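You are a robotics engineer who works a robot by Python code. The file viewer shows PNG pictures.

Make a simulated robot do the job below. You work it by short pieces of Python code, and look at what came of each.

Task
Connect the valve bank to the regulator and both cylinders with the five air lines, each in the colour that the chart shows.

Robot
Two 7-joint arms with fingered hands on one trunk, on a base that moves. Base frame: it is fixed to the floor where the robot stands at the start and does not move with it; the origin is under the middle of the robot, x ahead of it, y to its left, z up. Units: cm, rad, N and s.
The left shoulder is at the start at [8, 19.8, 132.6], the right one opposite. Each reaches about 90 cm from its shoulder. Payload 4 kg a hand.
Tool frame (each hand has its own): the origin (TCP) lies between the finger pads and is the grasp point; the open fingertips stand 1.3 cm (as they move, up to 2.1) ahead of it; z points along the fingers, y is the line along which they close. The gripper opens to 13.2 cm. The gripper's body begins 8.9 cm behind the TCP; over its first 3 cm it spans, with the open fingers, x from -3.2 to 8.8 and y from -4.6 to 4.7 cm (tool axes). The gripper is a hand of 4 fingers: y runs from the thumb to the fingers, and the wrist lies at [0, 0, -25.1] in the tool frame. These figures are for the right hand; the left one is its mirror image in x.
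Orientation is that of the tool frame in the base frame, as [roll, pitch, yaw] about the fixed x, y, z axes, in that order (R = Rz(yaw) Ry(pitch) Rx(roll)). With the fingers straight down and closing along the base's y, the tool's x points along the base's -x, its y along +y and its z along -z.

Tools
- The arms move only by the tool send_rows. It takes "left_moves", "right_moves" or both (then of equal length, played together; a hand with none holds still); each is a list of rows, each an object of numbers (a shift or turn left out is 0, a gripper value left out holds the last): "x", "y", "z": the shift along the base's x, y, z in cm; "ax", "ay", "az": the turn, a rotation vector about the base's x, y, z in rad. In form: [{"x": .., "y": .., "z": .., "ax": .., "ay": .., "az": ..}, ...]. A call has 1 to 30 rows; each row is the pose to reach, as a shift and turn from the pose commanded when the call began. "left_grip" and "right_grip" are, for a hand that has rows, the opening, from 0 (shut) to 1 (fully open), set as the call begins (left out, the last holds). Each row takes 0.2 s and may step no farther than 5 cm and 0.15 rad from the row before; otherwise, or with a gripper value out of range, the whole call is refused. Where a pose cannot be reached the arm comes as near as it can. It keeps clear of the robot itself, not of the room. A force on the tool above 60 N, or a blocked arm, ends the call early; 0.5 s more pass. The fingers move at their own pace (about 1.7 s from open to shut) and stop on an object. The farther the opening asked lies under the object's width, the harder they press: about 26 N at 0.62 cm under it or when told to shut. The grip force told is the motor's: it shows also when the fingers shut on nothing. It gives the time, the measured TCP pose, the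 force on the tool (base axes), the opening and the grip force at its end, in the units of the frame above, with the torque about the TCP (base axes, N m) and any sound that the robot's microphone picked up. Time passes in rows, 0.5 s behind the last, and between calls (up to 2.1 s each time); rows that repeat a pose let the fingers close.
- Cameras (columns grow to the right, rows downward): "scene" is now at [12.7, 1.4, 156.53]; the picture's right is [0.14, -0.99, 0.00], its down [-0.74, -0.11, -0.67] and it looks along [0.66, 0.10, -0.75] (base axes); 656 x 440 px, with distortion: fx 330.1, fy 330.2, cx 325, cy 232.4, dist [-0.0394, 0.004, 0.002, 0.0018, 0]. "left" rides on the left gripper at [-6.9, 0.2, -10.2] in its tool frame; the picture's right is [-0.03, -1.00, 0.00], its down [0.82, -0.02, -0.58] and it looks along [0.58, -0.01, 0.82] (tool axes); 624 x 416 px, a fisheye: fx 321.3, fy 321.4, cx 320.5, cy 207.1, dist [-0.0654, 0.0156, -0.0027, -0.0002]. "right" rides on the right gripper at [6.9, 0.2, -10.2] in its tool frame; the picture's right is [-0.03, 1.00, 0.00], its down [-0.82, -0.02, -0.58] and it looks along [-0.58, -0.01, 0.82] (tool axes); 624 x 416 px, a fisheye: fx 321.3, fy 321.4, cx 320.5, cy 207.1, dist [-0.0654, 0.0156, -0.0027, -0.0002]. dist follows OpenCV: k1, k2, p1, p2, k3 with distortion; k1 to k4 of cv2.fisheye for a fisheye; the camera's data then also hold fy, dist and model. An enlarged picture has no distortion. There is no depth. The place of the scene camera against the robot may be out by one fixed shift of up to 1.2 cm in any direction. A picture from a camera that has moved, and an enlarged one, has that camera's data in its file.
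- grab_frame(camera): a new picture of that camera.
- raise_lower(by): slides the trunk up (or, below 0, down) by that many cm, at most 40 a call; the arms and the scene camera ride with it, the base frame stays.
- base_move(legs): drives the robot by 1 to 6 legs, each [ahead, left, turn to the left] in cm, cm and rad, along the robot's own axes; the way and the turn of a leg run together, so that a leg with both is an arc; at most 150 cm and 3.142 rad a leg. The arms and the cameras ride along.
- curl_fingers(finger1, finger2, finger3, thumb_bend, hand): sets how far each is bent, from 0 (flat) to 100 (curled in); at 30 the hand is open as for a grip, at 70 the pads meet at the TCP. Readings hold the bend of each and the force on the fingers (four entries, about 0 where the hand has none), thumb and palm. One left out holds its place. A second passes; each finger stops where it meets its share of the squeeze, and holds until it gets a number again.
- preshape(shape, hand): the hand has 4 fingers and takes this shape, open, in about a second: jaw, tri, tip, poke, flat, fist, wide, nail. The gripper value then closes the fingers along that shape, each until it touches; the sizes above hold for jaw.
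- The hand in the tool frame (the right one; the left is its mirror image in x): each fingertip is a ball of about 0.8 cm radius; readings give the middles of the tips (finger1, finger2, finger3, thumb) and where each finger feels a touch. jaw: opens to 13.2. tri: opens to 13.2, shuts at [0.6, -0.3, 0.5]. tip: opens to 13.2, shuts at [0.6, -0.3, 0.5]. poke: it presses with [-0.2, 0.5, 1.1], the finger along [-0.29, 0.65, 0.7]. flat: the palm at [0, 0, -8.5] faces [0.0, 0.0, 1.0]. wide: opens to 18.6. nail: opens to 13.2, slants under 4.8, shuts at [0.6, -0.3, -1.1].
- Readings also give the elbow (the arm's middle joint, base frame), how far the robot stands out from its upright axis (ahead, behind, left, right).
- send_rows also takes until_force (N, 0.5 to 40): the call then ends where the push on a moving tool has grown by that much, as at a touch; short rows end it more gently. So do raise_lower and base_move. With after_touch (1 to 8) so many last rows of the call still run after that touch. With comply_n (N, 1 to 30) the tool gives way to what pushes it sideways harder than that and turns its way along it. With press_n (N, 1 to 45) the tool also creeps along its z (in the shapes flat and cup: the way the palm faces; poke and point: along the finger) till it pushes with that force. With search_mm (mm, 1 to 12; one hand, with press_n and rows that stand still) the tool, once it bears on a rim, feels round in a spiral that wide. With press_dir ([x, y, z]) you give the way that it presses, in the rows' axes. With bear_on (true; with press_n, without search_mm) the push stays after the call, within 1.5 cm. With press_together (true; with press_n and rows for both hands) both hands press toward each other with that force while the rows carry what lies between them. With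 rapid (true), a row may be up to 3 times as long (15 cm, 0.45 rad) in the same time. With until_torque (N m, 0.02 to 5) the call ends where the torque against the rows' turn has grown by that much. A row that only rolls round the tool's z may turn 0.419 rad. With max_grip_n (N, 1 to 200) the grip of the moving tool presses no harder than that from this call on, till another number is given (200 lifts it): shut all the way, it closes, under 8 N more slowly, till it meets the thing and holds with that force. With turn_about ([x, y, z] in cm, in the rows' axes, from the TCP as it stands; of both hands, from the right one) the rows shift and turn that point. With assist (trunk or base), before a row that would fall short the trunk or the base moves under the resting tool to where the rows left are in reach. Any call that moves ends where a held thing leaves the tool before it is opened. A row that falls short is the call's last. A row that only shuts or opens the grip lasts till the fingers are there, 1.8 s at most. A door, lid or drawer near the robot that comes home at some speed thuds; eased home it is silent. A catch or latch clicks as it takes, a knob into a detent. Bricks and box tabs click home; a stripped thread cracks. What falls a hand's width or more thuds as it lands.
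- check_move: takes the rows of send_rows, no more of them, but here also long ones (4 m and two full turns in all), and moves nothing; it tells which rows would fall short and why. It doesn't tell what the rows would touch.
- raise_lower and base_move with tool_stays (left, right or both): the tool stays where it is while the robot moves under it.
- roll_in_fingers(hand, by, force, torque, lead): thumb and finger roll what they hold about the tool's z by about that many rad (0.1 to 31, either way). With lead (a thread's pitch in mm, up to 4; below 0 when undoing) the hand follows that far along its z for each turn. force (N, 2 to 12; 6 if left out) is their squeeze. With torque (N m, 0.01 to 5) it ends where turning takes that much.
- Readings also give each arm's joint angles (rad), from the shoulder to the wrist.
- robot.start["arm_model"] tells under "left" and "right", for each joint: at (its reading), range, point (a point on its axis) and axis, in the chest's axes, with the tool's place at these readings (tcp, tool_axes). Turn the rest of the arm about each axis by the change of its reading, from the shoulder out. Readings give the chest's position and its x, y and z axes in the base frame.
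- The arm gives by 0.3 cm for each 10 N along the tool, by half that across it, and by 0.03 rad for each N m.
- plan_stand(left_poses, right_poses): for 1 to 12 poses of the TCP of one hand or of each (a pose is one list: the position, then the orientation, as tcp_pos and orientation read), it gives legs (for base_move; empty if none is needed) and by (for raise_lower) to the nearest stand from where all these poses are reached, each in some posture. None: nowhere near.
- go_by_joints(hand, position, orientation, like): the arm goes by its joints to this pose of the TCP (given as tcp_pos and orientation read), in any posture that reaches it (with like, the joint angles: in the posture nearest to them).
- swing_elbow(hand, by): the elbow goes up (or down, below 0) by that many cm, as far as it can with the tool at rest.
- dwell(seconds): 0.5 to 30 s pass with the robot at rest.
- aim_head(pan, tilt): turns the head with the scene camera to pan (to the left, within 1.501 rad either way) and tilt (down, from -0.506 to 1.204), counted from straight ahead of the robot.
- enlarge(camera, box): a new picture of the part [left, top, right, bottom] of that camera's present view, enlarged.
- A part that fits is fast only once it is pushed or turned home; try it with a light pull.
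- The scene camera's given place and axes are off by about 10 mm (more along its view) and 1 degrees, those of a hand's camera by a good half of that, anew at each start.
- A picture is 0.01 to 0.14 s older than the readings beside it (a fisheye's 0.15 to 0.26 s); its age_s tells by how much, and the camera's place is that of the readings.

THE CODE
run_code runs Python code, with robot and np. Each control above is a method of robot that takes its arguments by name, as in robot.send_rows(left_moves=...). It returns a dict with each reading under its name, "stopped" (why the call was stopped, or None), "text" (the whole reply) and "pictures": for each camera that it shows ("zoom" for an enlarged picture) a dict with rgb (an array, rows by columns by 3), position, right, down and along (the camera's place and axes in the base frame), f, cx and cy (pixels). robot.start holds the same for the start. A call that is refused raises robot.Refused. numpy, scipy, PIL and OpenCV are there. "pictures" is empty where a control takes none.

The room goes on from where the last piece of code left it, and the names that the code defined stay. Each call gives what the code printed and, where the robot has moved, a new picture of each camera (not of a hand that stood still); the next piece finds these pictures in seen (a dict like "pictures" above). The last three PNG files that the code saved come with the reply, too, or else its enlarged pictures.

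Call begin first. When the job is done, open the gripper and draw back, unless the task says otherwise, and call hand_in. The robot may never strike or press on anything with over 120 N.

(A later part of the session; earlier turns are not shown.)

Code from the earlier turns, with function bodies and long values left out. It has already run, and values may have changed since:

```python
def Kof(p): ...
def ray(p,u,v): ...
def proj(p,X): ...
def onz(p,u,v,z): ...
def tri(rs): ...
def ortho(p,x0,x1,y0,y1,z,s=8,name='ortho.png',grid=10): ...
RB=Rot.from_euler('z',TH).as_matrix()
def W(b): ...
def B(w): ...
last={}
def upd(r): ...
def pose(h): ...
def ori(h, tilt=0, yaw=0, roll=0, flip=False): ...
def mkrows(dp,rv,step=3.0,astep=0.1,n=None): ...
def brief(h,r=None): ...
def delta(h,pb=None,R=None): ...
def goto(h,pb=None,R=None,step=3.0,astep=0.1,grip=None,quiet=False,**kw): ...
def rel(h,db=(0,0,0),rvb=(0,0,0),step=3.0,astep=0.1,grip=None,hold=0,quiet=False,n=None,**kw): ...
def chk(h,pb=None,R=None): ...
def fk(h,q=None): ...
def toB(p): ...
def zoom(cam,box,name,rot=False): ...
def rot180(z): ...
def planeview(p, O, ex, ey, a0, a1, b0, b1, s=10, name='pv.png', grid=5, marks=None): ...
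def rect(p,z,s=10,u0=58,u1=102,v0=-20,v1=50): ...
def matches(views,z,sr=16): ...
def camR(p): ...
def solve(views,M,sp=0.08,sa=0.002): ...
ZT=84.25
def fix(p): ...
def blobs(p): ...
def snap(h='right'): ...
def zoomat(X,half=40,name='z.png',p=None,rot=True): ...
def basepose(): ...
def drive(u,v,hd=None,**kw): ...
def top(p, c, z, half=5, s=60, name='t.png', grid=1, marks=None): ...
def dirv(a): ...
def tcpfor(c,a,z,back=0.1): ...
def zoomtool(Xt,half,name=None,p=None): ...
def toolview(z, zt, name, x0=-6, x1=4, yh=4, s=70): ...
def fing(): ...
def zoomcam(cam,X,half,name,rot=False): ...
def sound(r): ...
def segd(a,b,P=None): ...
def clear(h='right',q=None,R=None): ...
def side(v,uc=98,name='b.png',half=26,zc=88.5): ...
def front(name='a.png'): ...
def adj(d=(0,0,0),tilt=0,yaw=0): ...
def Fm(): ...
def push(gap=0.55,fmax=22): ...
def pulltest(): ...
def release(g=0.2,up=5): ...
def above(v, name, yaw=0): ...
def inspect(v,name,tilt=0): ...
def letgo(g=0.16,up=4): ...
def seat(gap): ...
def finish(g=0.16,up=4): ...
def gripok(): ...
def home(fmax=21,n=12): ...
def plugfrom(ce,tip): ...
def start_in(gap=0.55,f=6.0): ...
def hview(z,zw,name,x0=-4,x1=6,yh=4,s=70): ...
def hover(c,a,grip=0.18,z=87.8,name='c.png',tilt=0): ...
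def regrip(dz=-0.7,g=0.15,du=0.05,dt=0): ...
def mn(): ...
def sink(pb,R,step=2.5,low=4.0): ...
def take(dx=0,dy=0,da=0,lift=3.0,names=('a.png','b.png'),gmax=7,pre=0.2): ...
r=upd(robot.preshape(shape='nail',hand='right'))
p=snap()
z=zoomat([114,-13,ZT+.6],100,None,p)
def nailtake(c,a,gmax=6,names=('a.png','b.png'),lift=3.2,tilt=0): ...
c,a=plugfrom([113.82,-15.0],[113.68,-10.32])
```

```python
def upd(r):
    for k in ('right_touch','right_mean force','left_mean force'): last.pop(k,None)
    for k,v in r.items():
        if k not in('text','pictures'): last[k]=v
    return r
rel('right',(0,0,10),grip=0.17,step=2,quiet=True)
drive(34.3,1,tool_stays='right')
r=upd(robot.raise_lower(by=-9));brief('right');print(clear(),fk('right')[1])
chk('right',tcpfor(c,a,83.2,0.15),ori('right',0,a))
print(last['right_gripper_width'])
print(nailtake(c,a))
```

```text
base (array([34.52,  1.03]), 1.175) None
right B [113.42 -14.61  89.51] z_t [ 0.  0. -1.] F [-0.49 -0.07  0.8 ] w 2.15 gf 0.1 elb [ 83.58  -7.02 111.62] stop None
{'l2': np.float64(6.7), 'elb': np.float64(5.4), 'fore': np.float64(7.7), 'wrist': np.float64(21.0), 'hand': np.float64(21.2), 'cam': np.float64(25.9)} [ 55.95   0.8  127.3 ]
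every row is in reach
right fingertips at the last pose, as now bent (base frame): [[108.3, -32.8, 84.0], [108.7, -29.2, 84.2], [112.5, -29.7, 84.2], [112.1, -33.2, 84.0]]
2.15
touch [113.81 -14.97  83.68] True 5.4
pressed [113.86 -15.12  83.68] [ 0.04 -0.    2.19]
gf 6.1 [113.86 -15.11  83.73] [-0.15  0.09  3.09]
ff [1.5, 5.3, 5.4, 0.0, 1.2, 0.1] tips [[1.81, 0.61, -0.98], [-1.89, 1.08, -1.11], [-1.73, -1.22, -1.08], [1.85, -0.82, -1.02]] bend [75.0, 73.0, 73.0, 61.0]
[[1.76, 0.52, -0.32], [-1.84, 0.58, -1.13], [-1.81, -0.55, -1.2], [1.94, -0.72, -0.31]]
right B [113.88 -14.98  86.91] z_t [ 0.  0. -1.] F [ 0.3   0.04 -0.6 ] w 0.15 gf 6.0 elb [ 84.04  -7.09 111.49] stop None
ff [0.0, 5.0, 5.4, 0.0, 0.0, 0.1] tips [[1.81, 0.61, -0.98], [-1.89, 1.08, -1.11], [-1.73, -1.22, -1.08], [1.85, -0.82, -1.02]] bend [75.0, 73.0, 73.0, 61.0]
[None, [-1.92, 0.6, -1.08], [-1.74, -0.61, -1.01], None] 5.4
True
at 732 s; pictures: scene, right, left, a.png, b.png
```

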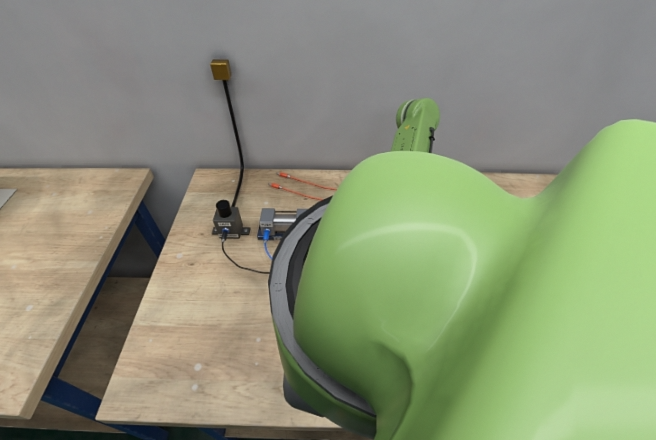

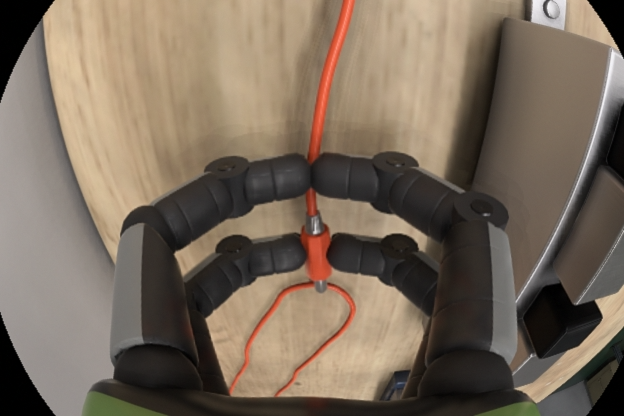

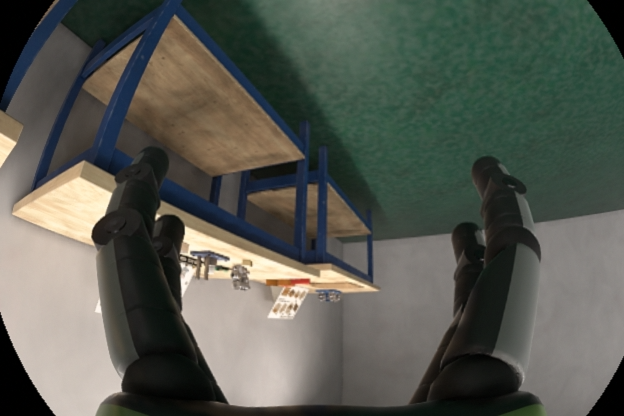

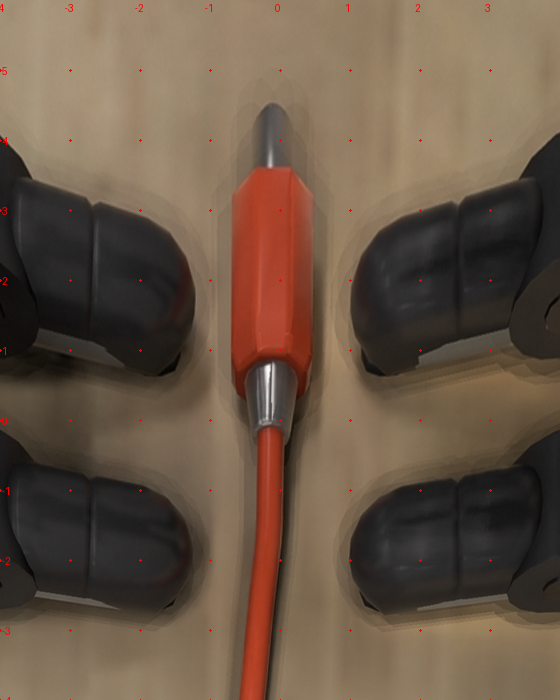

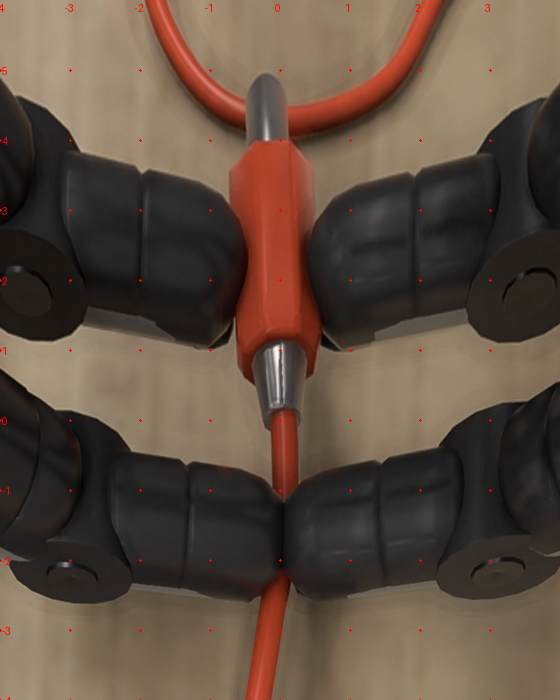

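```python
rel('right',grip=0,hold=4,max_grip_n=12);fing();print(last.get('right_touch'))
r=upd(robot.raise_lower(by=15));brief('right');fing()
def held(): return min(last['right_finger forces'][1:3])>2
for pb,t,y in [([114,-16,116],25,50),([113,-16,135],55,20),([112,-15,156],88,0)]:
    if not held(): print('lost');break
    goto('right',pb,ori('right',t,y),step=1.5,astep=0.06);print(mn(),last['right_finger forces'],last.get('right_touch'))
upd(robot.aim_head(pan=-0.9,tilt=0.6))
```

```text
right B [113.89 -14.97  86.88] z_t [ 0.  0. -1.] F [ 0.04  0.41 -0.3 ] w 0.09 gf 11.8 elb [ 84.04  -7.09 111.49] stop None
   ["right joints allow a turn about the tool's z of: [4.014, -2.094]"]
ff [0.0, 9.5, 9.9, 0.0, 0.1, 0.0] tips [[1.82, 0.42, -1.0], [-1.83, 1.1, -1.24], [-1.79, -1.14, -1.1], [1.85, -0.82, -1.02]] bend [76.0, 73.0, 73.0, 61.0]
[None, [-1.88, 0.61, -1.11], [-1.83, -0.53, -1.05], None]
right B [113.7  -14.87 101.65] z_t [ 0.  0. -1.] F [-0.27 -0.24  0.  ] w 0.09 gf 12.5 elb [ 83.81  -6.75 126.38] stop None
ff [0.0, 9.5, 9.8, 0.1, 0.0, 0.0] tips [[1.82, 0.42, -1.0], [-1.83, 1.1, -1.24], [-1.79, -1.14, -1.1], [1.85, -0.82, -1.02]] bend [76.0, 73.0, 73.0, 61.0]
right B [114.06 -16.1  116.07] z_t [ 0.27  0.33 -0.91] F [0.52 0.58 0.5 ] w 0.08 gf 12.0 elb [ 81.81 -11.28 127.4 ] stop None
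   ["right joints allow a turn about the tool's z of: [3.491, -2.443]"]
12.3 [0.0, 9.4, 9.7, 0.0, 0.1, 0.1] [None, [-1.91, 0.54, -1.12], [-1.75, -0.57, -1.06], None]
right B [113.19 -16.02 130.08] z_t [ 0.65  0.33 -0.69] F [-0.35  0.35 -0.4 ] w 0.07 gf 12.0 elb [ 80.01 -13.77 123.58] stop None
   ['right hand out of reach, approached as far as the arm can: row 10 (row 10: joint 5 at its end (1 is at the shoulder); short by 0.7 cm and 0.035 rad)', "right joints allow a turn about the tool's z of: [2.967, -2.967]"]
9.6 [0.0, 9.3, 9.6, 0.0, 0.0, 0.1] [None, [-1.91, 0.57, -1.07], [-1.8, -0.59, -0.98], None]
right B [112.89 -15.72 131.82] z_t [ 0.69  0.31 -0.65] F [ 1.44  1.22 -1.  ] w 0.07 gf 12.0 elb [ 80.08 -14.13 123.47] stop None
   ['right hand out of reach, approached as far as the arm can: row 2 (row 2: joint 5 at its end (1 is at the shoulder); short by 1.0 cm and 0.035 rad)', "right joints allow a turn about the tool's z of: [2.793, -2.967]"]
8.9 [0.0, 9.2, 9.6, 0.1, 0.0, 0.0] [None, [-1.96, 0.66, -1.13], [-1.91, -0.58, -1.08], None]
at 743 s; pictures: scene, right, left
```

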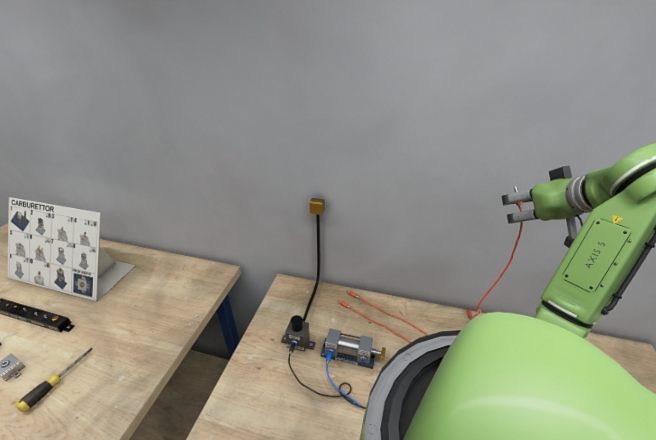

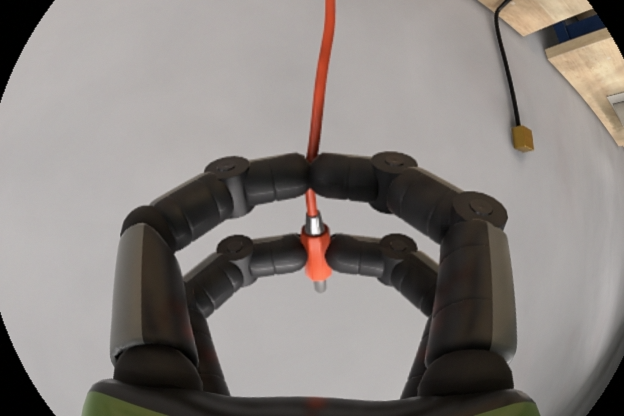

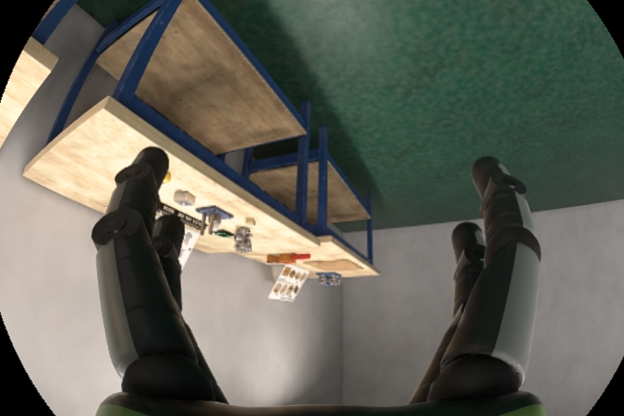

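```python
chk('right',[113,-15,135],ori('right',50,-15))
goto('right',[113,-15,135],ori('right',50,-15),step=1.5,astep=0.06);print(mn(),last['right_joint angles'])
chk('right',[112,-15,157],ori('right',75,-25))
```

```text
every row is in reach
right fingertips at the last pose, as now bent (base frame): [[108.0, -30.0, 134.4], [110.2, -30.3, 137.2], [109.4, -32.3, 137.2], [107.5, -31.2, 134.4]]
right B [113.03 -15.02 135.15] z_t [ 0.74 -0.2  -0.64] F [-0.14  0.28 -0.6 ] w 0.03 gf 12.4 elb [ 82.38  -6.68 123.25] stop None
   ["right joints allow a turn about the tool's z of: [2.618, -3.665]"]
12.1 [1.457, 0.717, 0.377, 1.752, 2.096, 2.597, 0.499]
every row is in reach
right fingertips at the last pose, as now bent (base frame): [[107.6, -29.8, 155.5], [108.6, -29.7, 159.0], [107.5, -31.6, 159.0], [106.9, -30.9, 155.5]]
at 748 s; pictures: scene, right
```

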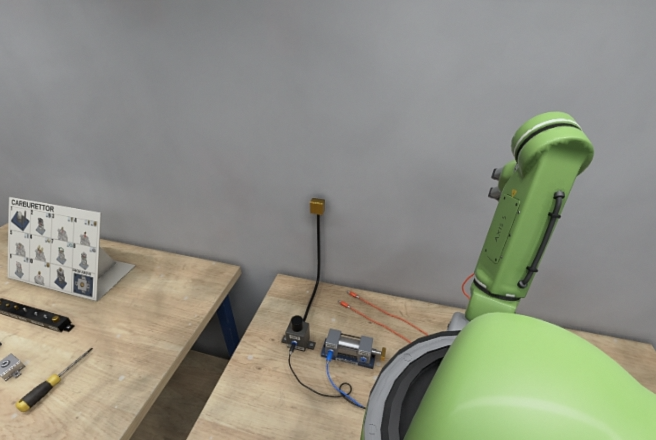

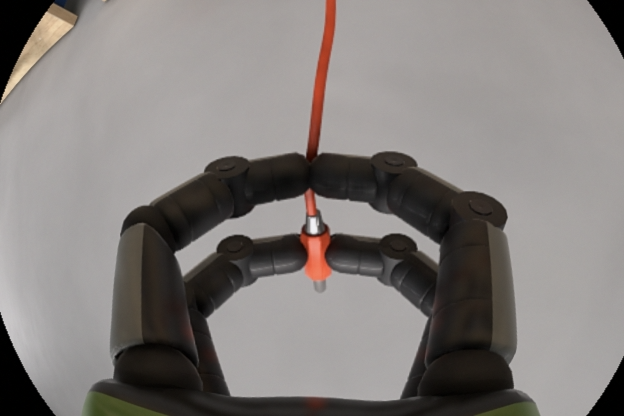

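```python
goto('right',[112,-15,158],ori('right',75,-25),step=1.5,astep=0.06);print(mn(),last['right_joint angles'],last['right_finger forces'])
brief('left')
chk('left',[50,52,118],ori('left',35,10))
goto('left',[50,52,118],ori('left',35,10),astep=0.12)
goto('left',[60,42,120],ori('left',42,-40),astep=0.12)
upd(robot.dwell(seconds=2))
zl=zoomcam('left',[110,-15,100],130,'a.png',True)
```

```text
right B [111.99 -15.11 157.75] z_t [ 0.88 -0.41 -0.26] F [-0.93  0.17 -0.4 ] w 0.03 gf 11.9 elb [ 86.81  -4.32 134.13] stop None
   ["right joints allow a turn about the tool's z of: [2.269, -4.014]"]
21.2 [1.347, 1.045, 0.436, 1.684, 1.997, 2.358, 0.684] [0.0, 9.7, 10.0, 0.1, 0.0, 0.0]
left B [  7.17  53.02 113.62] z_t [ 0.22  0.53 -0.82] F [ 0.03 -0.2   0.5 ] w 13.23 gf 0.1 elb [ 16.25  20.15 115.04] stop None
every row is in reach
left fingertips at the last pose, as now bent (base frame): [[56.0, 37.0, 116.4], [58.9, 37.1, 118.5], [58.5, 51.9, 118.5], [55.5, 51.8, 116.4]]
left B [ 50.05  52.36 117.86] z_t [ 0.56  0.1  -0.82] F [-0.09  0.59 -0.3 ] w 13.23 gf 0.0 elb [ 25.59  28.7  118.52] stop None
   ["left joints allow a turn about the tool's z of: [2.967, -3.142]"]
left B [ 59.76  42.01 120.19] z_t [ 0.51 -0.43 -0.75] F [ 0.01  0.61 -0.2 ] w 13.23 gf 0.1 elb [ 30.53  31.16 123.93] stop None
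   ["left joints allow a turn about the tool's z of: [2.094, -3.84]"]
at 761 s; pictures: scene, right, left, a.png
```

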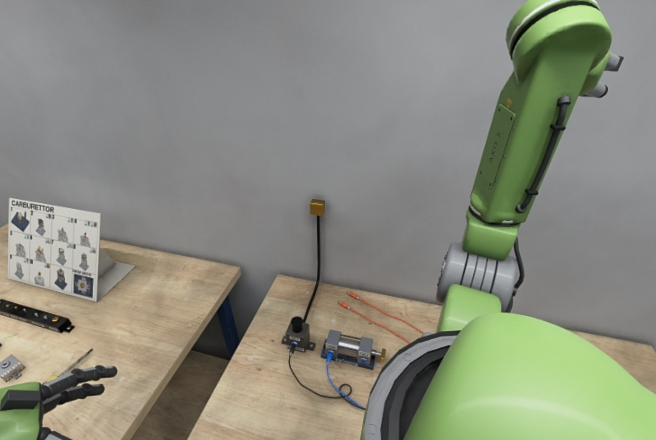

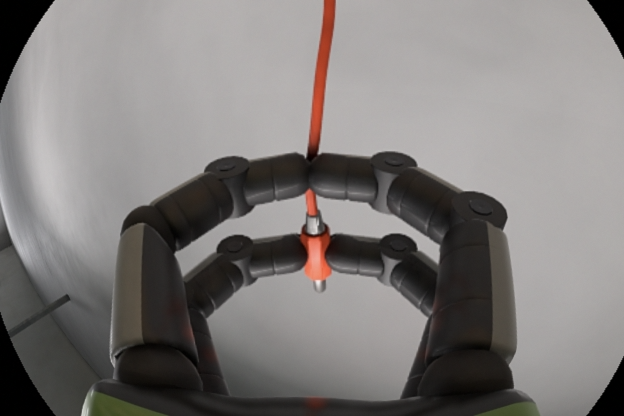

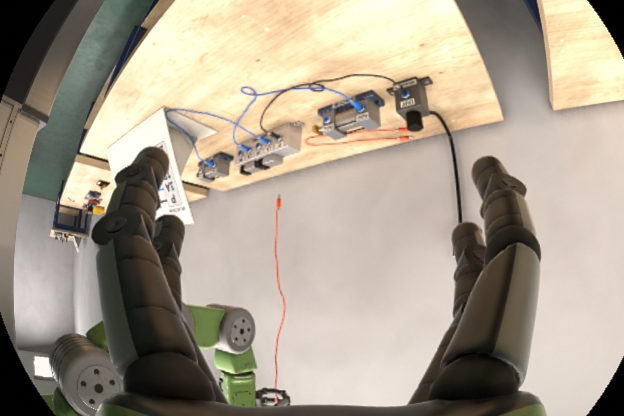

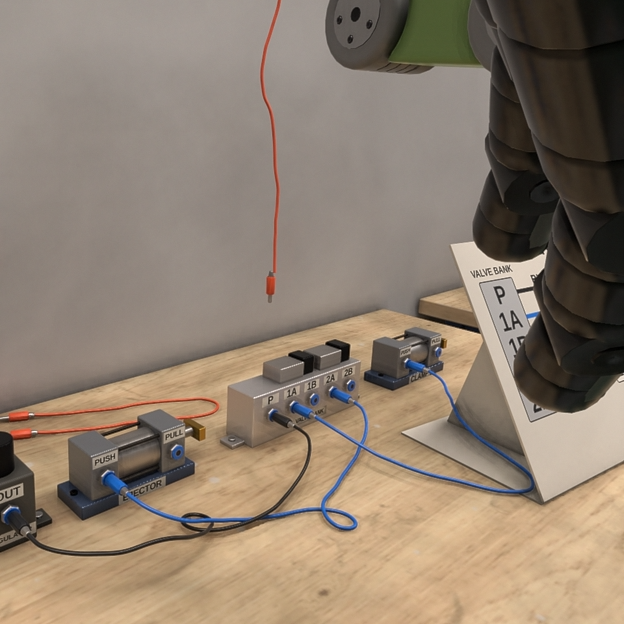

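```python
drive(2,4);brief('right');brief('left');print(held())
def swingJ1(h,ang,astep=0.04):
    F=fk(h);tp=W(F[0]-F[-1]);tp[2]=0
    r=upd(robot.send_rows(**{h+'_moves':mkrows(np.zeros(3),np.array([0,0,ang]),astep=astep)},turn_about=list(map(float,tp))));brief(h,r)
F=fk('right');az0=np.arctan2(*(F[-1]-F[0])[1::-1]);az1=np.arctan2(40-F[0][1],68-F[0][0]);print(np.degrees([az0,az1]),F[0])
swingJ1('right',az1-az0)
upd(robot.dwell(seconds=3))
upd(robot.aim_head(pan=-0.7,tilt=0.75))
```

```text
base (array([1.62, 4.09]), 1.177) None
right B [ 79.11 -12.12 158.05] z_t [ 0.87 -0.41 -0.26] F [0.38 0.16 0.  ] w 0.03 gf 12.1 elb [ 54.16  -1.62 133.76] stop None
left B [ 27.03  44.91 120.05] z_t [ 0.51 -0.43 -0.74] F [0.86 0.33 0.4 ] w 13.23 gf 0.0 elb [ -2.02  33.95 123.67] stop None
True
[-16.28  38.85] [ 23.27   3.96 150.6 ]
right B [ 68.77  40.41 158.06] z_t [ 0.84  0.48 -0.26] F [-0.27 -0.24  0.1 ] w 0.02 gf 12.3 elb [ 44.94  25.89 134.25] stop None
   ["right joints allow a turn about the tool's z of: [2.269, -4.014]"]
at 776 s; pictures: scene, right, left
```

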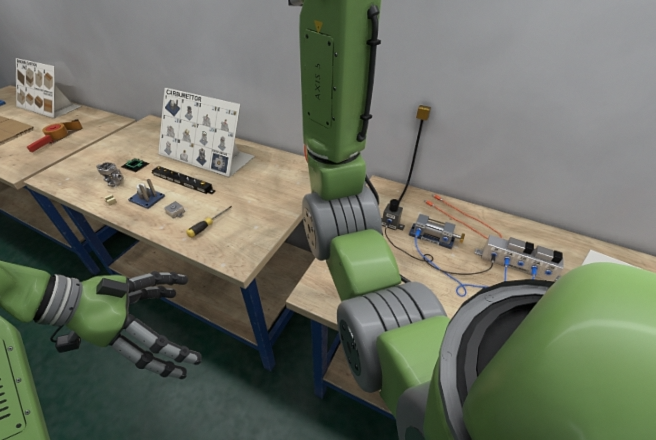

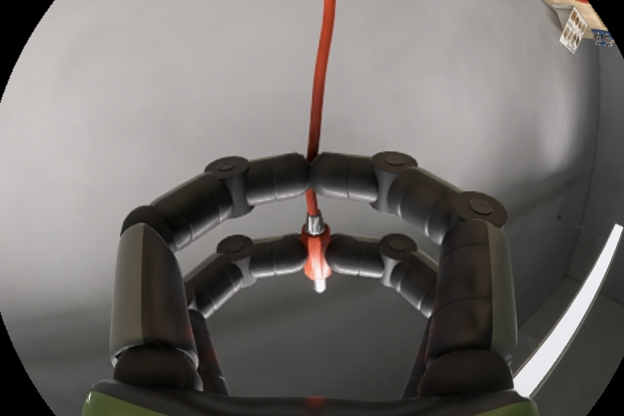

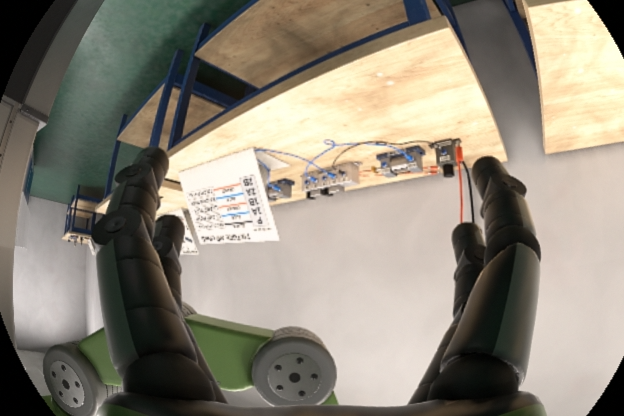

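```python
for pb,t,y in [([67.5,39,148],70,20),([66.5,30,137],58,0),([65.5,18,124],45,-25),([65,6,111],28,-55),([64.5,-4,99],12,-78),([64.5,-11,88],0,-90)]:
    if not held(): print('lost');break
    goto('right',pb,ori('right',t,y),step=1.3,astep=0.06);print(mn(),last['right_finger forces'])
upd(robot.aim_head(pan=-0.9,tilt=0.9))
zl=zoomcam('left',[66,15,84],170,'a.png',True)
```

```text
right B [ 67.48  39.15 147.75] z_t [ 0.88  0.32 -0.35] F [ 0.83  0.53 -0.6 ] w 0.02 gf 11.3 elb [ 41.25  25.98 126.08] stop None
   ["right joints allow a turn about the tool's z of: [2.269, -4.189]"]
58.8 [0.0, 10.2, 11.2, 0.0, 0.0, 0.1]
right B [ 66.61  29.8  136.96] z_t [ 0.85 -0.   -0.53] F [ 0.57 -0.42  0.  ] w 0.02 gf 12.1 elb [ 39.09  22.37 121.18] stop None
   ["right joints allow a turn about the tool's z of: [2.618, -4.189]"]
56.1 [0.0, 10.3, 11.3, 0.0, 0.1, 0.0]
right B [ 65.47  18.27 123.94] z_t [ 0.64 -0.3  -0.71] F [-0.95  0.27 -0.6 ] w 0.02 gf 12.6 elb [ 34.08  13.24 118.23] stop None
   ["right joints allow a turn about the tool's z of: [2.094, -4.363]"]
43.8 [0.0, 10.3, 11.5, 0.0, 0.1, 0.0]
right B [ 65.18   5.52 111.27] z_t [ 0.27 -0.39 -0.88] F [ 0.2   0.03 -0.7 ] w 0.02 gf 11.8 elb [ 32.92   6.89 118.24] stop None
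   ["right joints allow a turn about the tool's z of: [1.745, -4.887]"]
29.6 [0.0, 10.2, 11.6, 0.0, 0.1, 0.0]
right B [64.3  -3.83 98.92] z_t [ 0.05 -0.2  -0.98] F [-0.78 -0.21 -0.1 ] w 0.06 gf 12.2 elb [ 33.74   3.08 114.31] stop None
   ["right joints allow a turn about the tool's z of: [1.396, -5.236]"]
17.4 [0.1, 9.9, 10.1, 0.0, 0.0, 0.0]
right B [ 64.29 -10.58  87.93] z_t [-0.01  0.   -1.  ] F [-0.51  0.73  0.  ] w 0.06 gf 12.0 elb [ 35.13  -0.45 113.17] stop None
   ["right joints allow a turn about the tool's z of: [0.873, -5.236]"]
7.8 [0.0, 9.4, 10.1, 0.1, 0.0, 0.1]
at 797 s; pictures: scene, right, a.png
```

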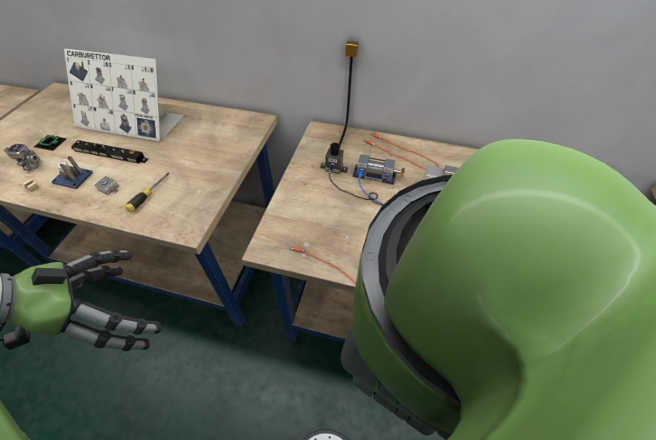

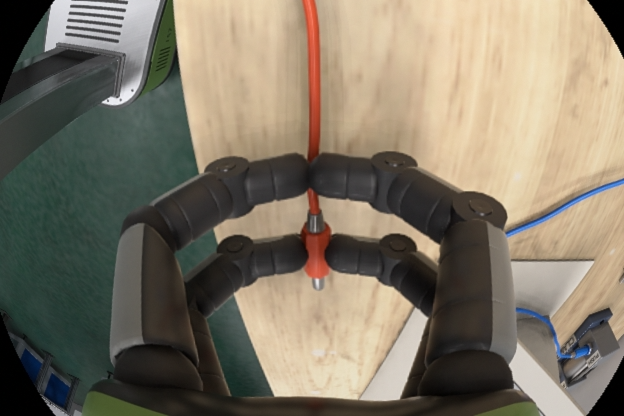

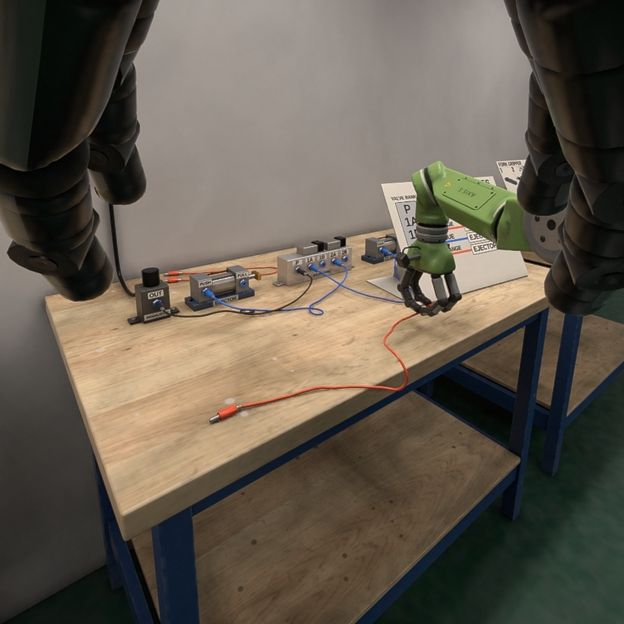

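```python
goto('right',[65,-17,87],ori('right',0,-90),step=1.0);print(mn())
r=upd(robot.send_rows(right_moves=mkrows(np.array([0,0,-3.6]),np.zeros(3),n=14),until_force=3));print('touch',B(last['right_tcp_pos']),bool(r['stopped']))
zl=zoomcam('left',[64,10,84],110,'a.png',True)
rel('right',(0,0,0.15),grip=0.2,hold=6,quiet=True)
rel('right',(-1,0,9),step=1.5)
goto('right',[66,-2,104],ori('right',0,-90),step=2,grip=0.5)
zl=zoomcam('left',[64,10,84],110,'b.png',True)
```

```text
right B [ 65.29 -16.8   86.97] z_t [ 0.  0. -1.] F [-0.95  0.27  0.2 ] w 0.06 gf 12.4 elb [ 37.58  -3.32 114.34] stop None
   ["right joints allow a turn about the tool's z of: [0.873, -5.061]"]
4.0
touch [ 65.29 -16.97  84.02] True
right B [ 64.05 -17.1   93.34] z_t [ 0.01 -0.   -1.  ] F [-0.19  0.58 -0.1 ] w 2.65 gf 0.1 elb [ 36.89  -3.11 114.69] stop None
   ["right joints allow a turn about the tool's z of: [1.222, -5.061]"]
right B [ 66.12  -1.96 103.77] z_t [-0. -0. -1.] F [-0.48 -0.17 -0.2 ] w 6.58 gf 0.0 elb [ 37.45   1.9  119.17] stop None
   ["right joints allow a turn about the tool's z of: [1.222, -5.236]"]
at 808 s; pictures: scene, right, a.png, b.png
```

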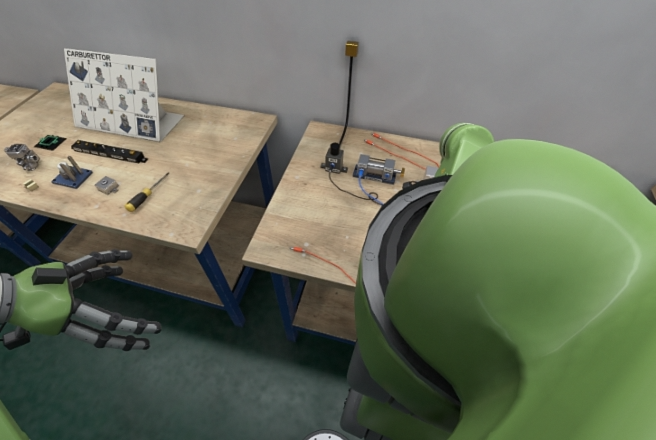

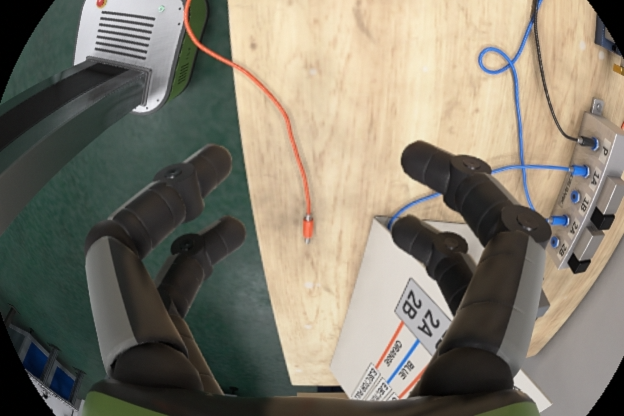

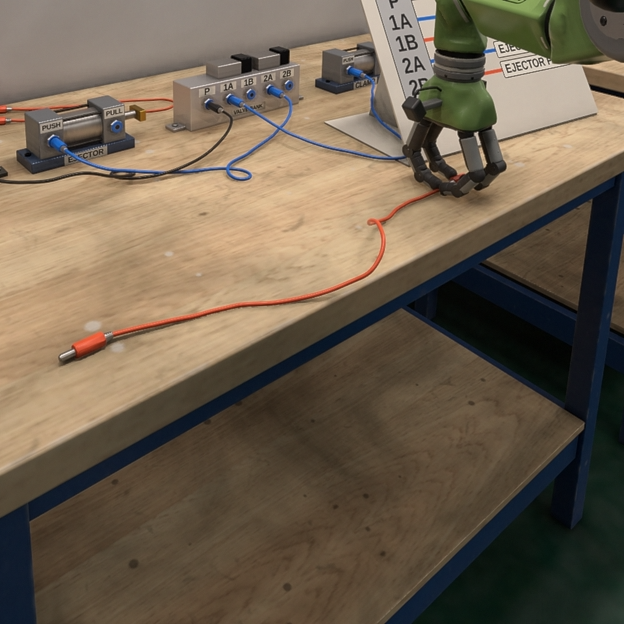

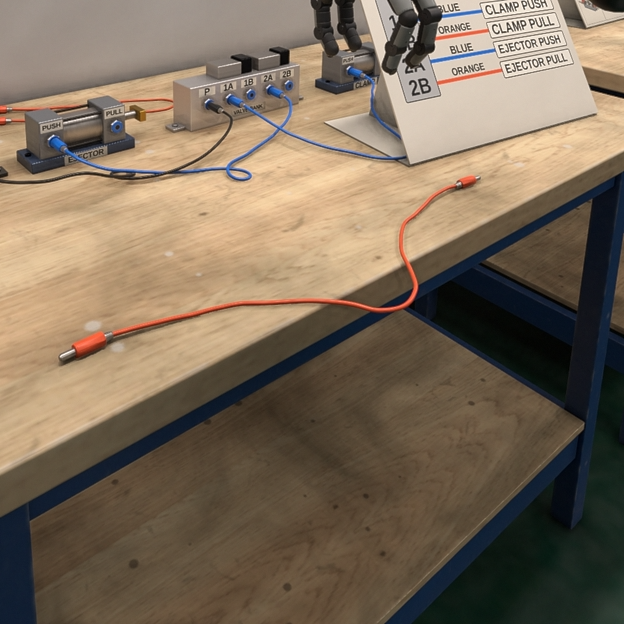

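```python
goto('right',[62,4,106],ori('right',10,0),step=2,astep=0.14)
r=upd(robot.preshape(shape='jaw',hand='right'))
drive(2,4,hd=0,tool_stays='both');brief('right');brief('left')
drive(22,18,tool_stays='right');brief('right');brief('left')
upd(robot.aim_head(pan=0,tilt=0.95))
```

```text
right B [ 62.04   4.05 106.09] z_t [ 0.18 -0.   -0.98] F [-0.37 -0.26 -0.3 ] w 6.58 gf 0.0 elb [ 28.66   3.93 120.2 ] stop None
   ["right joints allow a turn about the tool's z of: [2.618, -3.665]"]
base (array([2.36, 4.11]), 0.864) None
right B [ 62.07   4.14 106.18] z_t [ 0.17  0.   -0.99] F [-0.1  -0.01  0.  ] w 13.14 gf 0.0 elb [ 29.54  -1.4  120.1 ] stop None
left B [ 27.14  44.81 120.57] z_t [ 0.51 -0.43 -0.74] F [1.29 0.19 0.  ] w 13.23 gf 0.0 elb [ -1.22  33.   125.38] stop None
base (array([4.93, 6.13]), 0.864) None
right B [ 62.06   4.27 106.48] z_t [ 0.17  0.   -0.99] F [0.4  0.06 0.6 ] w 13.14 gf 0.1 elb [ 28.98  -0.27 120.03] stop None
left B [ 29.94  47.01 120.58] z_t [ 0.51 -0.43 -0.74] F [-0.31  0.06  0.5 ] w 13.23 gf 0.0 elb [  1.48  35.01 125.53] stop None
at 818 s; pictures: scene, right, left
```

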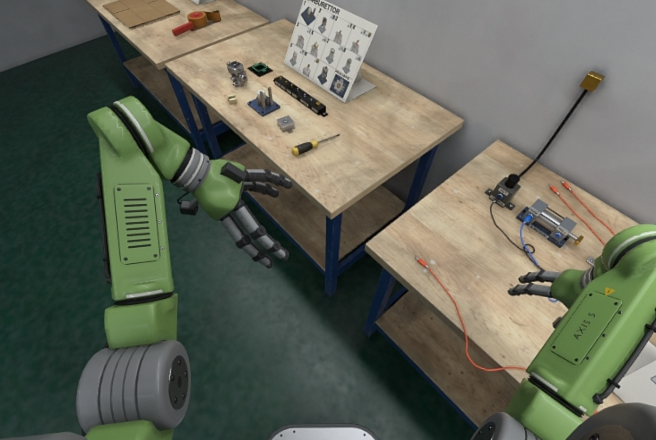

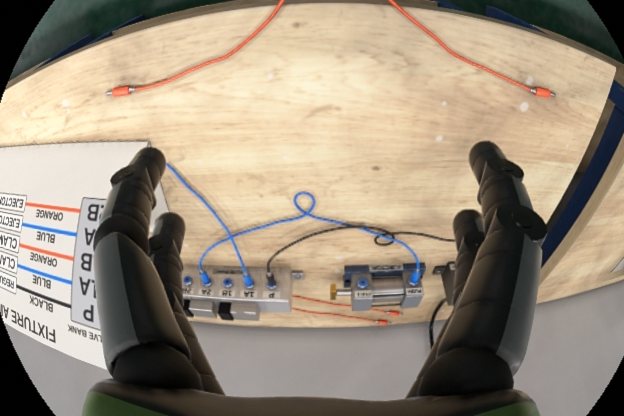

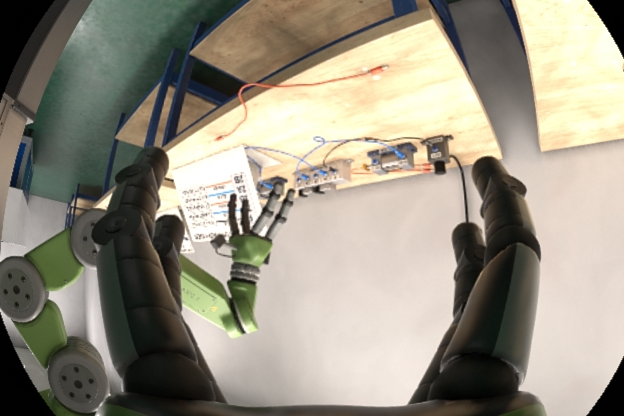

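```python
swingJ1('left',0.75,astep=0.1)
goto('right',[66,12,102],ori('right',5,0),step=2,grip=0.3)
drive(4.9,6.1,hd=0,tool_stays='right');brief('right');brief('left')
```

```text
left B [  6.19  64.4  120.56] z_t [ 0.67  0.03 -0.74] F [-0.33  0.15  0.  ] w 13.23 gf 0.0 elb [ -6.39  36.43 125.54] stop None
   ["left joints allow a turn about the tool's z of: [2.094, -3.84]"]
right B [ 66.08  12.16 102.17] z_t [ 0.08 -0.   -1.  ] F [-0.11 -0.62 -0.2 ] w 3.92 gf 0.1 elb [ 35.4    2.57 119.16] stop None
   ["right joints allow a turn about the tool's z of: [2.443, -4.189]"]
base (array([5.21, 5.94]), -0.01100000000000001) None
right B [ 66.29  11.7  102.23] z_t [ 0.09 -0.   -1.  ] F [-0.03  0.2   0.1 ] w 4.07 gf 0.0 elb [ 36.05  -2.21 125.51] stop None
left B [ 50.22  43.22 120.64] z_t [ 0.45 -0.49 -0.74] F [-0.73 -0.51  0.1 ] w 13.23 gf 0.1 elb [ 20.98  34.43 125.52] stop None
at 831 s; pictures: scene, right, left
```

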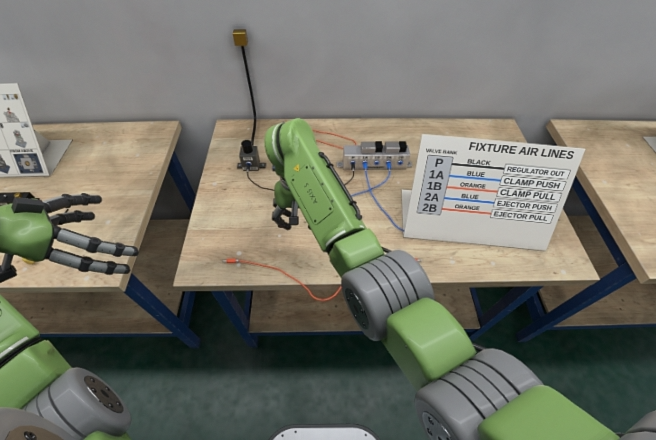

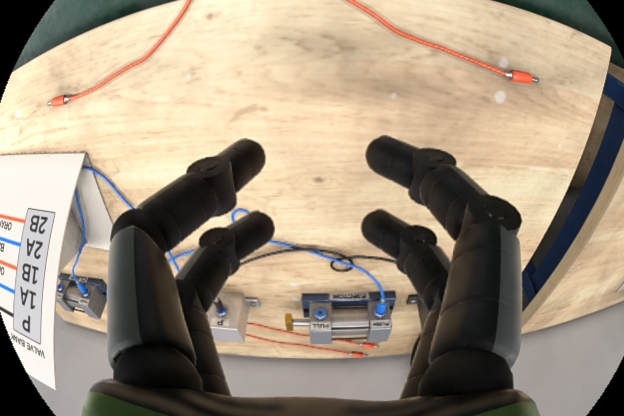

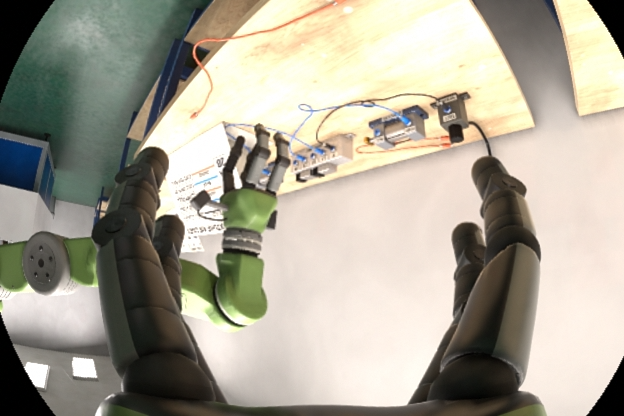

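```python
drive(33,20);brief('right');brief('left')
r=upd(robot.raise_lower(by=-5))
goto('left',[87,54,106],ori('left',33,-85),astep=0.12)
goto('right',[76,26,96],ori('right',0,50),step=2.5,astep=0.12,quiet=True)
goto('right',[66,29,93],ori('right',0,85),step=2.5,astep=0.12)
upd(robot.dwell(seconds=0.5))
p=snap();z=zoomat([66,33,ZT+.6],100,None,p);top(z,[66,33],ZT+.6,half=5,s=60,name='b.png')
```

```text
base (array([32.53, 20.64]), -0.008000000000000007) None
right B [ 93.57  25.85 102.16] z_t [ 0.09 -0.   -1.  ] F [0.31 0.65 0.3 ] w 4.07 gf 0.0 elb [ 63.43  11.77 125.34] stop None
left B [ 77.69  57.41 120.5 ] z_t [ 0.45 -0.49 -0.74] F [ 0.1   0.01 -0.4 ] w 13.23 gf 0.1 elb [ 47.66  48.59 125.77] stop None
left B [ 87.04  54.19 106.07] z_t [ 0.05 -0.54 -0.84] F [-0.41 -0.67  0.3 ] w 13.23 gf 0.0 elb [ 59.31  51.65 124.15] stop None
   ["left joints allow a turn about the tool's z of: [1.571, -4.538]"]
right B [65.78 28.79 93.02] z_t [-0. -0. -1.] F [-0.11  0.08 -0.9 ] w 4.07 gf 0.0 elb [ 45.37   6.15 114.36] stop None
   ["right joints allow a turn about the tool's z of: [3.316, -3.142]"]
at 841 s; pictures: scene, right, left, b.png
```

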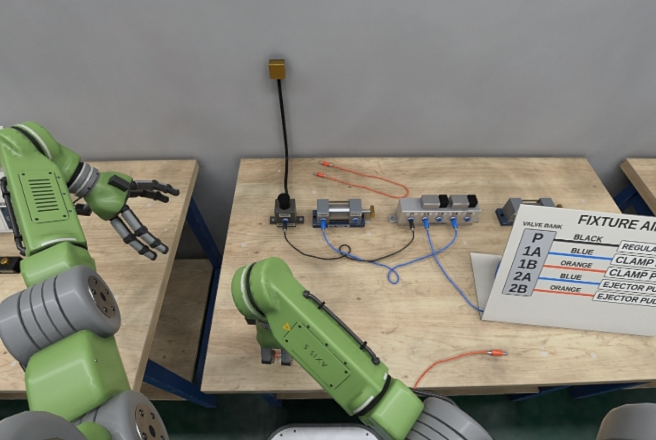

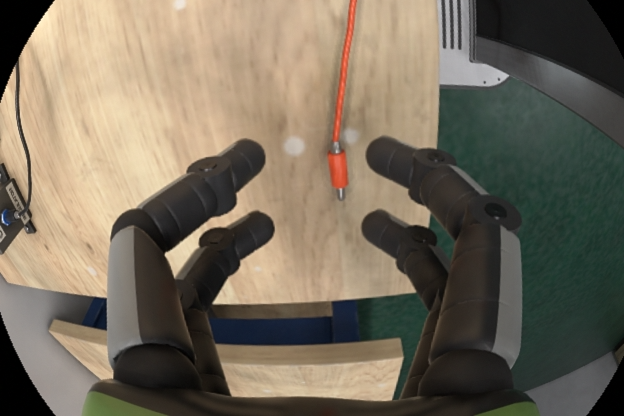

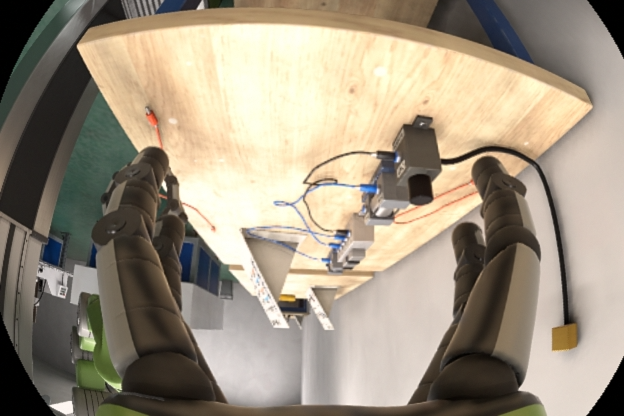

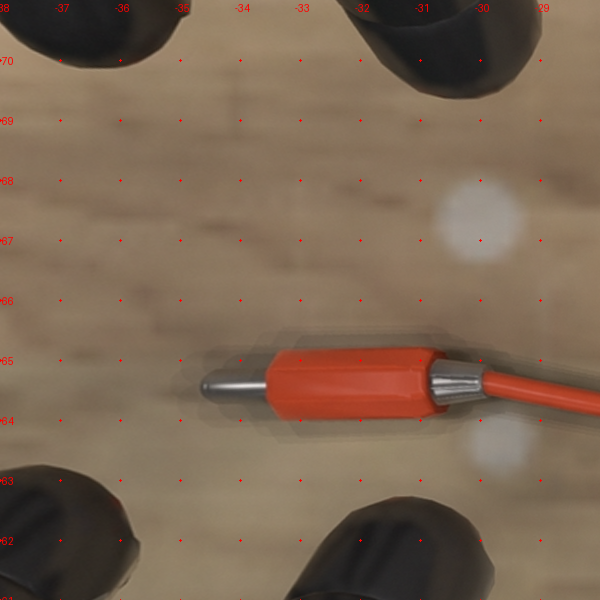

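```python
def take(dx=0,dy=0,da=0,lift=2.5,names=('a.png','b.png'),pre=0.15,tries=5):
    t,R=pose('right');Rb=RB.T@R
    d=-Rb[:,0]*dx+Rb[:,1]*dy;d[2]=86.6-t[2]
    rel('right',d,(0,0,np.radians(da)),quiet=True,step=1)
    for k in range(tries):
        r=upd(robot.send_rows(right_moves=mkrows(np.array([0,0,-1.7 if k==0 else -1.2]),np.zeros(3),n=9),until_force=4));print('touch',B(last['right_tcp_pos']),bool(r['stopped']))
        if not r['stopped']: print('no touch');return False
        zz=zoomtool([-0.5,0,0.6],110);hview(zz,ZT+0.6,names[0])
        if pre: rel('right',(0,0,-pre),hold=2,quiet=True)
        rel('right',grip=0,hold=8,quiet=True,max_grip_n=200);print('gf',last['right_gripper_force'],last['right_finger forces'],last.get('right_touch'))
        if last['right_gripper_force']>22 and min(last['right_finger forces'][1:3])>17: break
        rel('right',(0,0,0.3),grip=0.18,hold=4,quiet=True)
    else:
        print('no firm grip');return False
    rel('right',(0,0,lift),step=0.6,quiet=True);upd(robot.dwell(seconds=1.5));brief('right');fing();print(last.get('right_touch'))
    zz=zoomtool([-0.5,0,0.6],110);hview(zz,zz['tcp'][2]-1.1,names[1])
    return gripok()
c,a=plugfrom([64.67,29.95],[64.58,34.66]);print(c,a)
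hover(c,a)
print(take())
```

```text
[64.63 32.06] 91.09469059185308
right B [64.68 30.05 87.78] z_t [-0. -0. -1.] F [-0.2  -0.03  0.1 ] w 2.33 gf 0.1 elb [ 44.87   6.27 112.47] stop None
touch [64.75 30.22 85.38] True
gf 5.1 [0.1, 12.0, 11.8, 0.0, 0.0, 0.0] [None, [-1.77, 0.45, 0.55], [-1.93, -0.48, 0.64], None]
touch [64.79 30.23 85.46] True
gf 5.4 [0.1, 6.3, 6.1, 0.0, 0.0, 0.0] [None, [-1.78, 0.48, 0.73], [-1.94, -0.49, 0.62], None]
touch [64.68 30.14 85.42] True
gf 4.7 [0.0, 7.0, 6.5, 0.1, 0.0, 0.0] [None, [-1.76, 0.65, 0.83], [-1.78, -0.46, 0.82], None]
touch [64.78 30.29 85.51] True
gf 5.6 [0.1, 6.9, 6.5, 0.0, 0.0, 0.0] [None, [-1.76, 0.48, 0.63], [-1.87, -0.59, 0.7], None]
touch [64.63 30.   85.45] True
gf 4.8 [0.0, 7.6, 8.1, 0.0, 0.0, 0.0] [None, [-1.8, 0.37, 0.59], [-1.9, -0.53, 0.49], None]
no firm grip
False
at 874 s; pictures: scene, right, c.png, a.png
```

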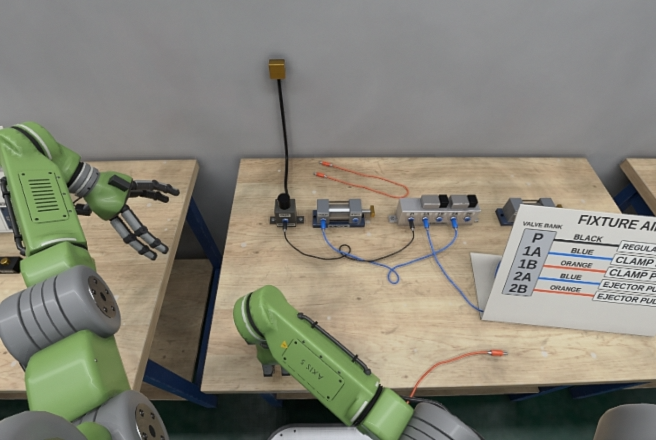

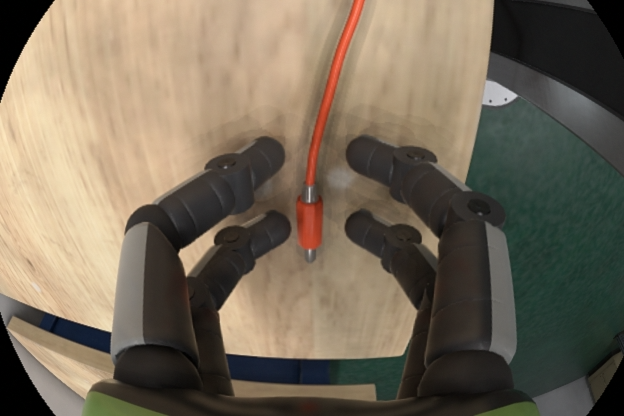

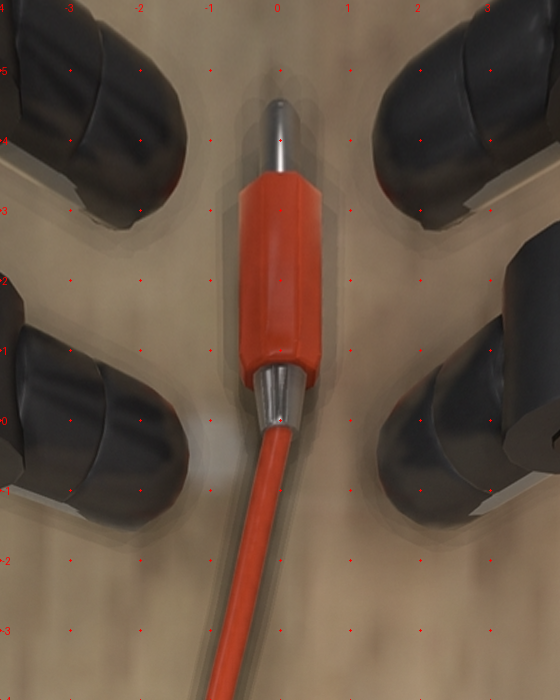

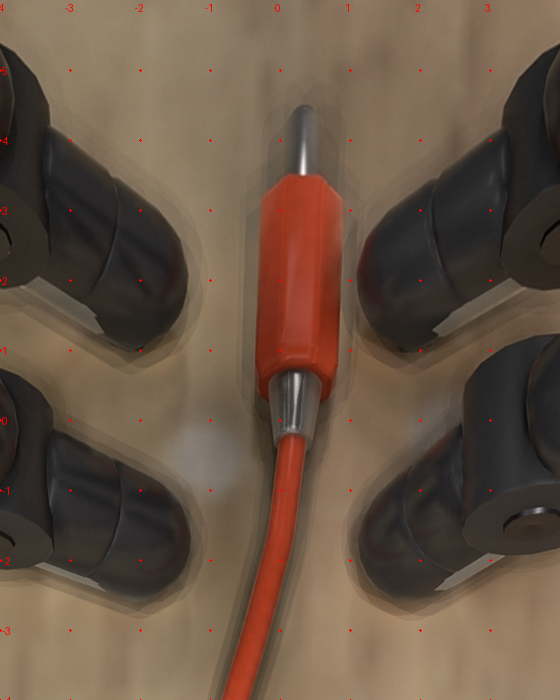

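```python
def take2(dx=0,dy=0,da=0,lift=2.5,names=('a.png','b.png'),pre=0.15):
    t,R=pose('right');Rb=RB.T@R
    d=-Rb[:,0]*dx+Rb[:,1]*dy;d[2]=86.4-t[2]
    rel('right',d,(0,0,np.radians(da)),quiet=True,step=1)
    r=upd(robot.send_rows(right_moves=mkrows(np.array([0,0,-1.5]),np.zeros(3),n=9),until_force=4));print('touch',B(last['right_tcp_pos']),bool(r['stopped']))
    if pre: rel('right',(0,0,-pre),hold=2,quiet=True)
    rel('right',grip=0,hold=9,quiet=True,max_grip_n=200);print('gf',last['right_gripper_force'],last['right_finger forces'],last.get('right_touch'))
    rel('right',(0,0,lift),step=0.6,quiet=True);brief('right');fing();print(last.get('right_touch'))
    zz=zoomtool([-0.5,0,0.6],110);hview(zz,zz['tcp'][2]-0.9,names[0])
    upd(robot.dwell(seconds=4));fing();print(last.get('right_touch'))
    zz=zoomtool([-0.5,0,0.6],110);hview(zz,zz['tcp'][2]-0.9,names[1])
    return held()
print(take2(dy=-0.25,da=-2))
```

```text
touch [65.01 30.11 85.53] True
gf 21.7 [0.0, 18.1, 17.9, 0.1, 0.0, 0.0] [None, [-1.94, 0.57, 0.62], [-1.76, -0.63, 0.61], None]
right B [64.92 30.13 87.82] z_t [-0.  0. -1.] F [-0.17  0.48 -0.6 ] w 0.0 gf 24.1 elb [ 45.07   6.26 112.35] stop None
ff [0.0, 17.6, 18.8, 0.0, 0.0, 0.1] tips [[1.84, 0.57, 0.63], [-1.83, 0.7, 0.35], [-1.77, -0.78, 0.39], [1.84, -0.37, 0.44]] bend [71.0, 71.0, 70.0, 70.0]
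[None, [-2.0, 0.56, 1.18], [-1.83, -0.61, 1.15], None]
ff [0.0, 20.9, 21.9, 0.1, 0.0, 0.1] tips [[1.84, 0.57, 0.63], [-1.83, 0.7, 0.35], [-1.77, -0.78, 0.39], [1.76, -0.14, 0.49]] bend [71.0, 71.0, 70.0, 70.0]
[None, [-2.07, 0.47, 1.2], [-2.0, -0.58, 1.24], None]
True
at 887 s; pictures: scene, right, a.png, b.png
```

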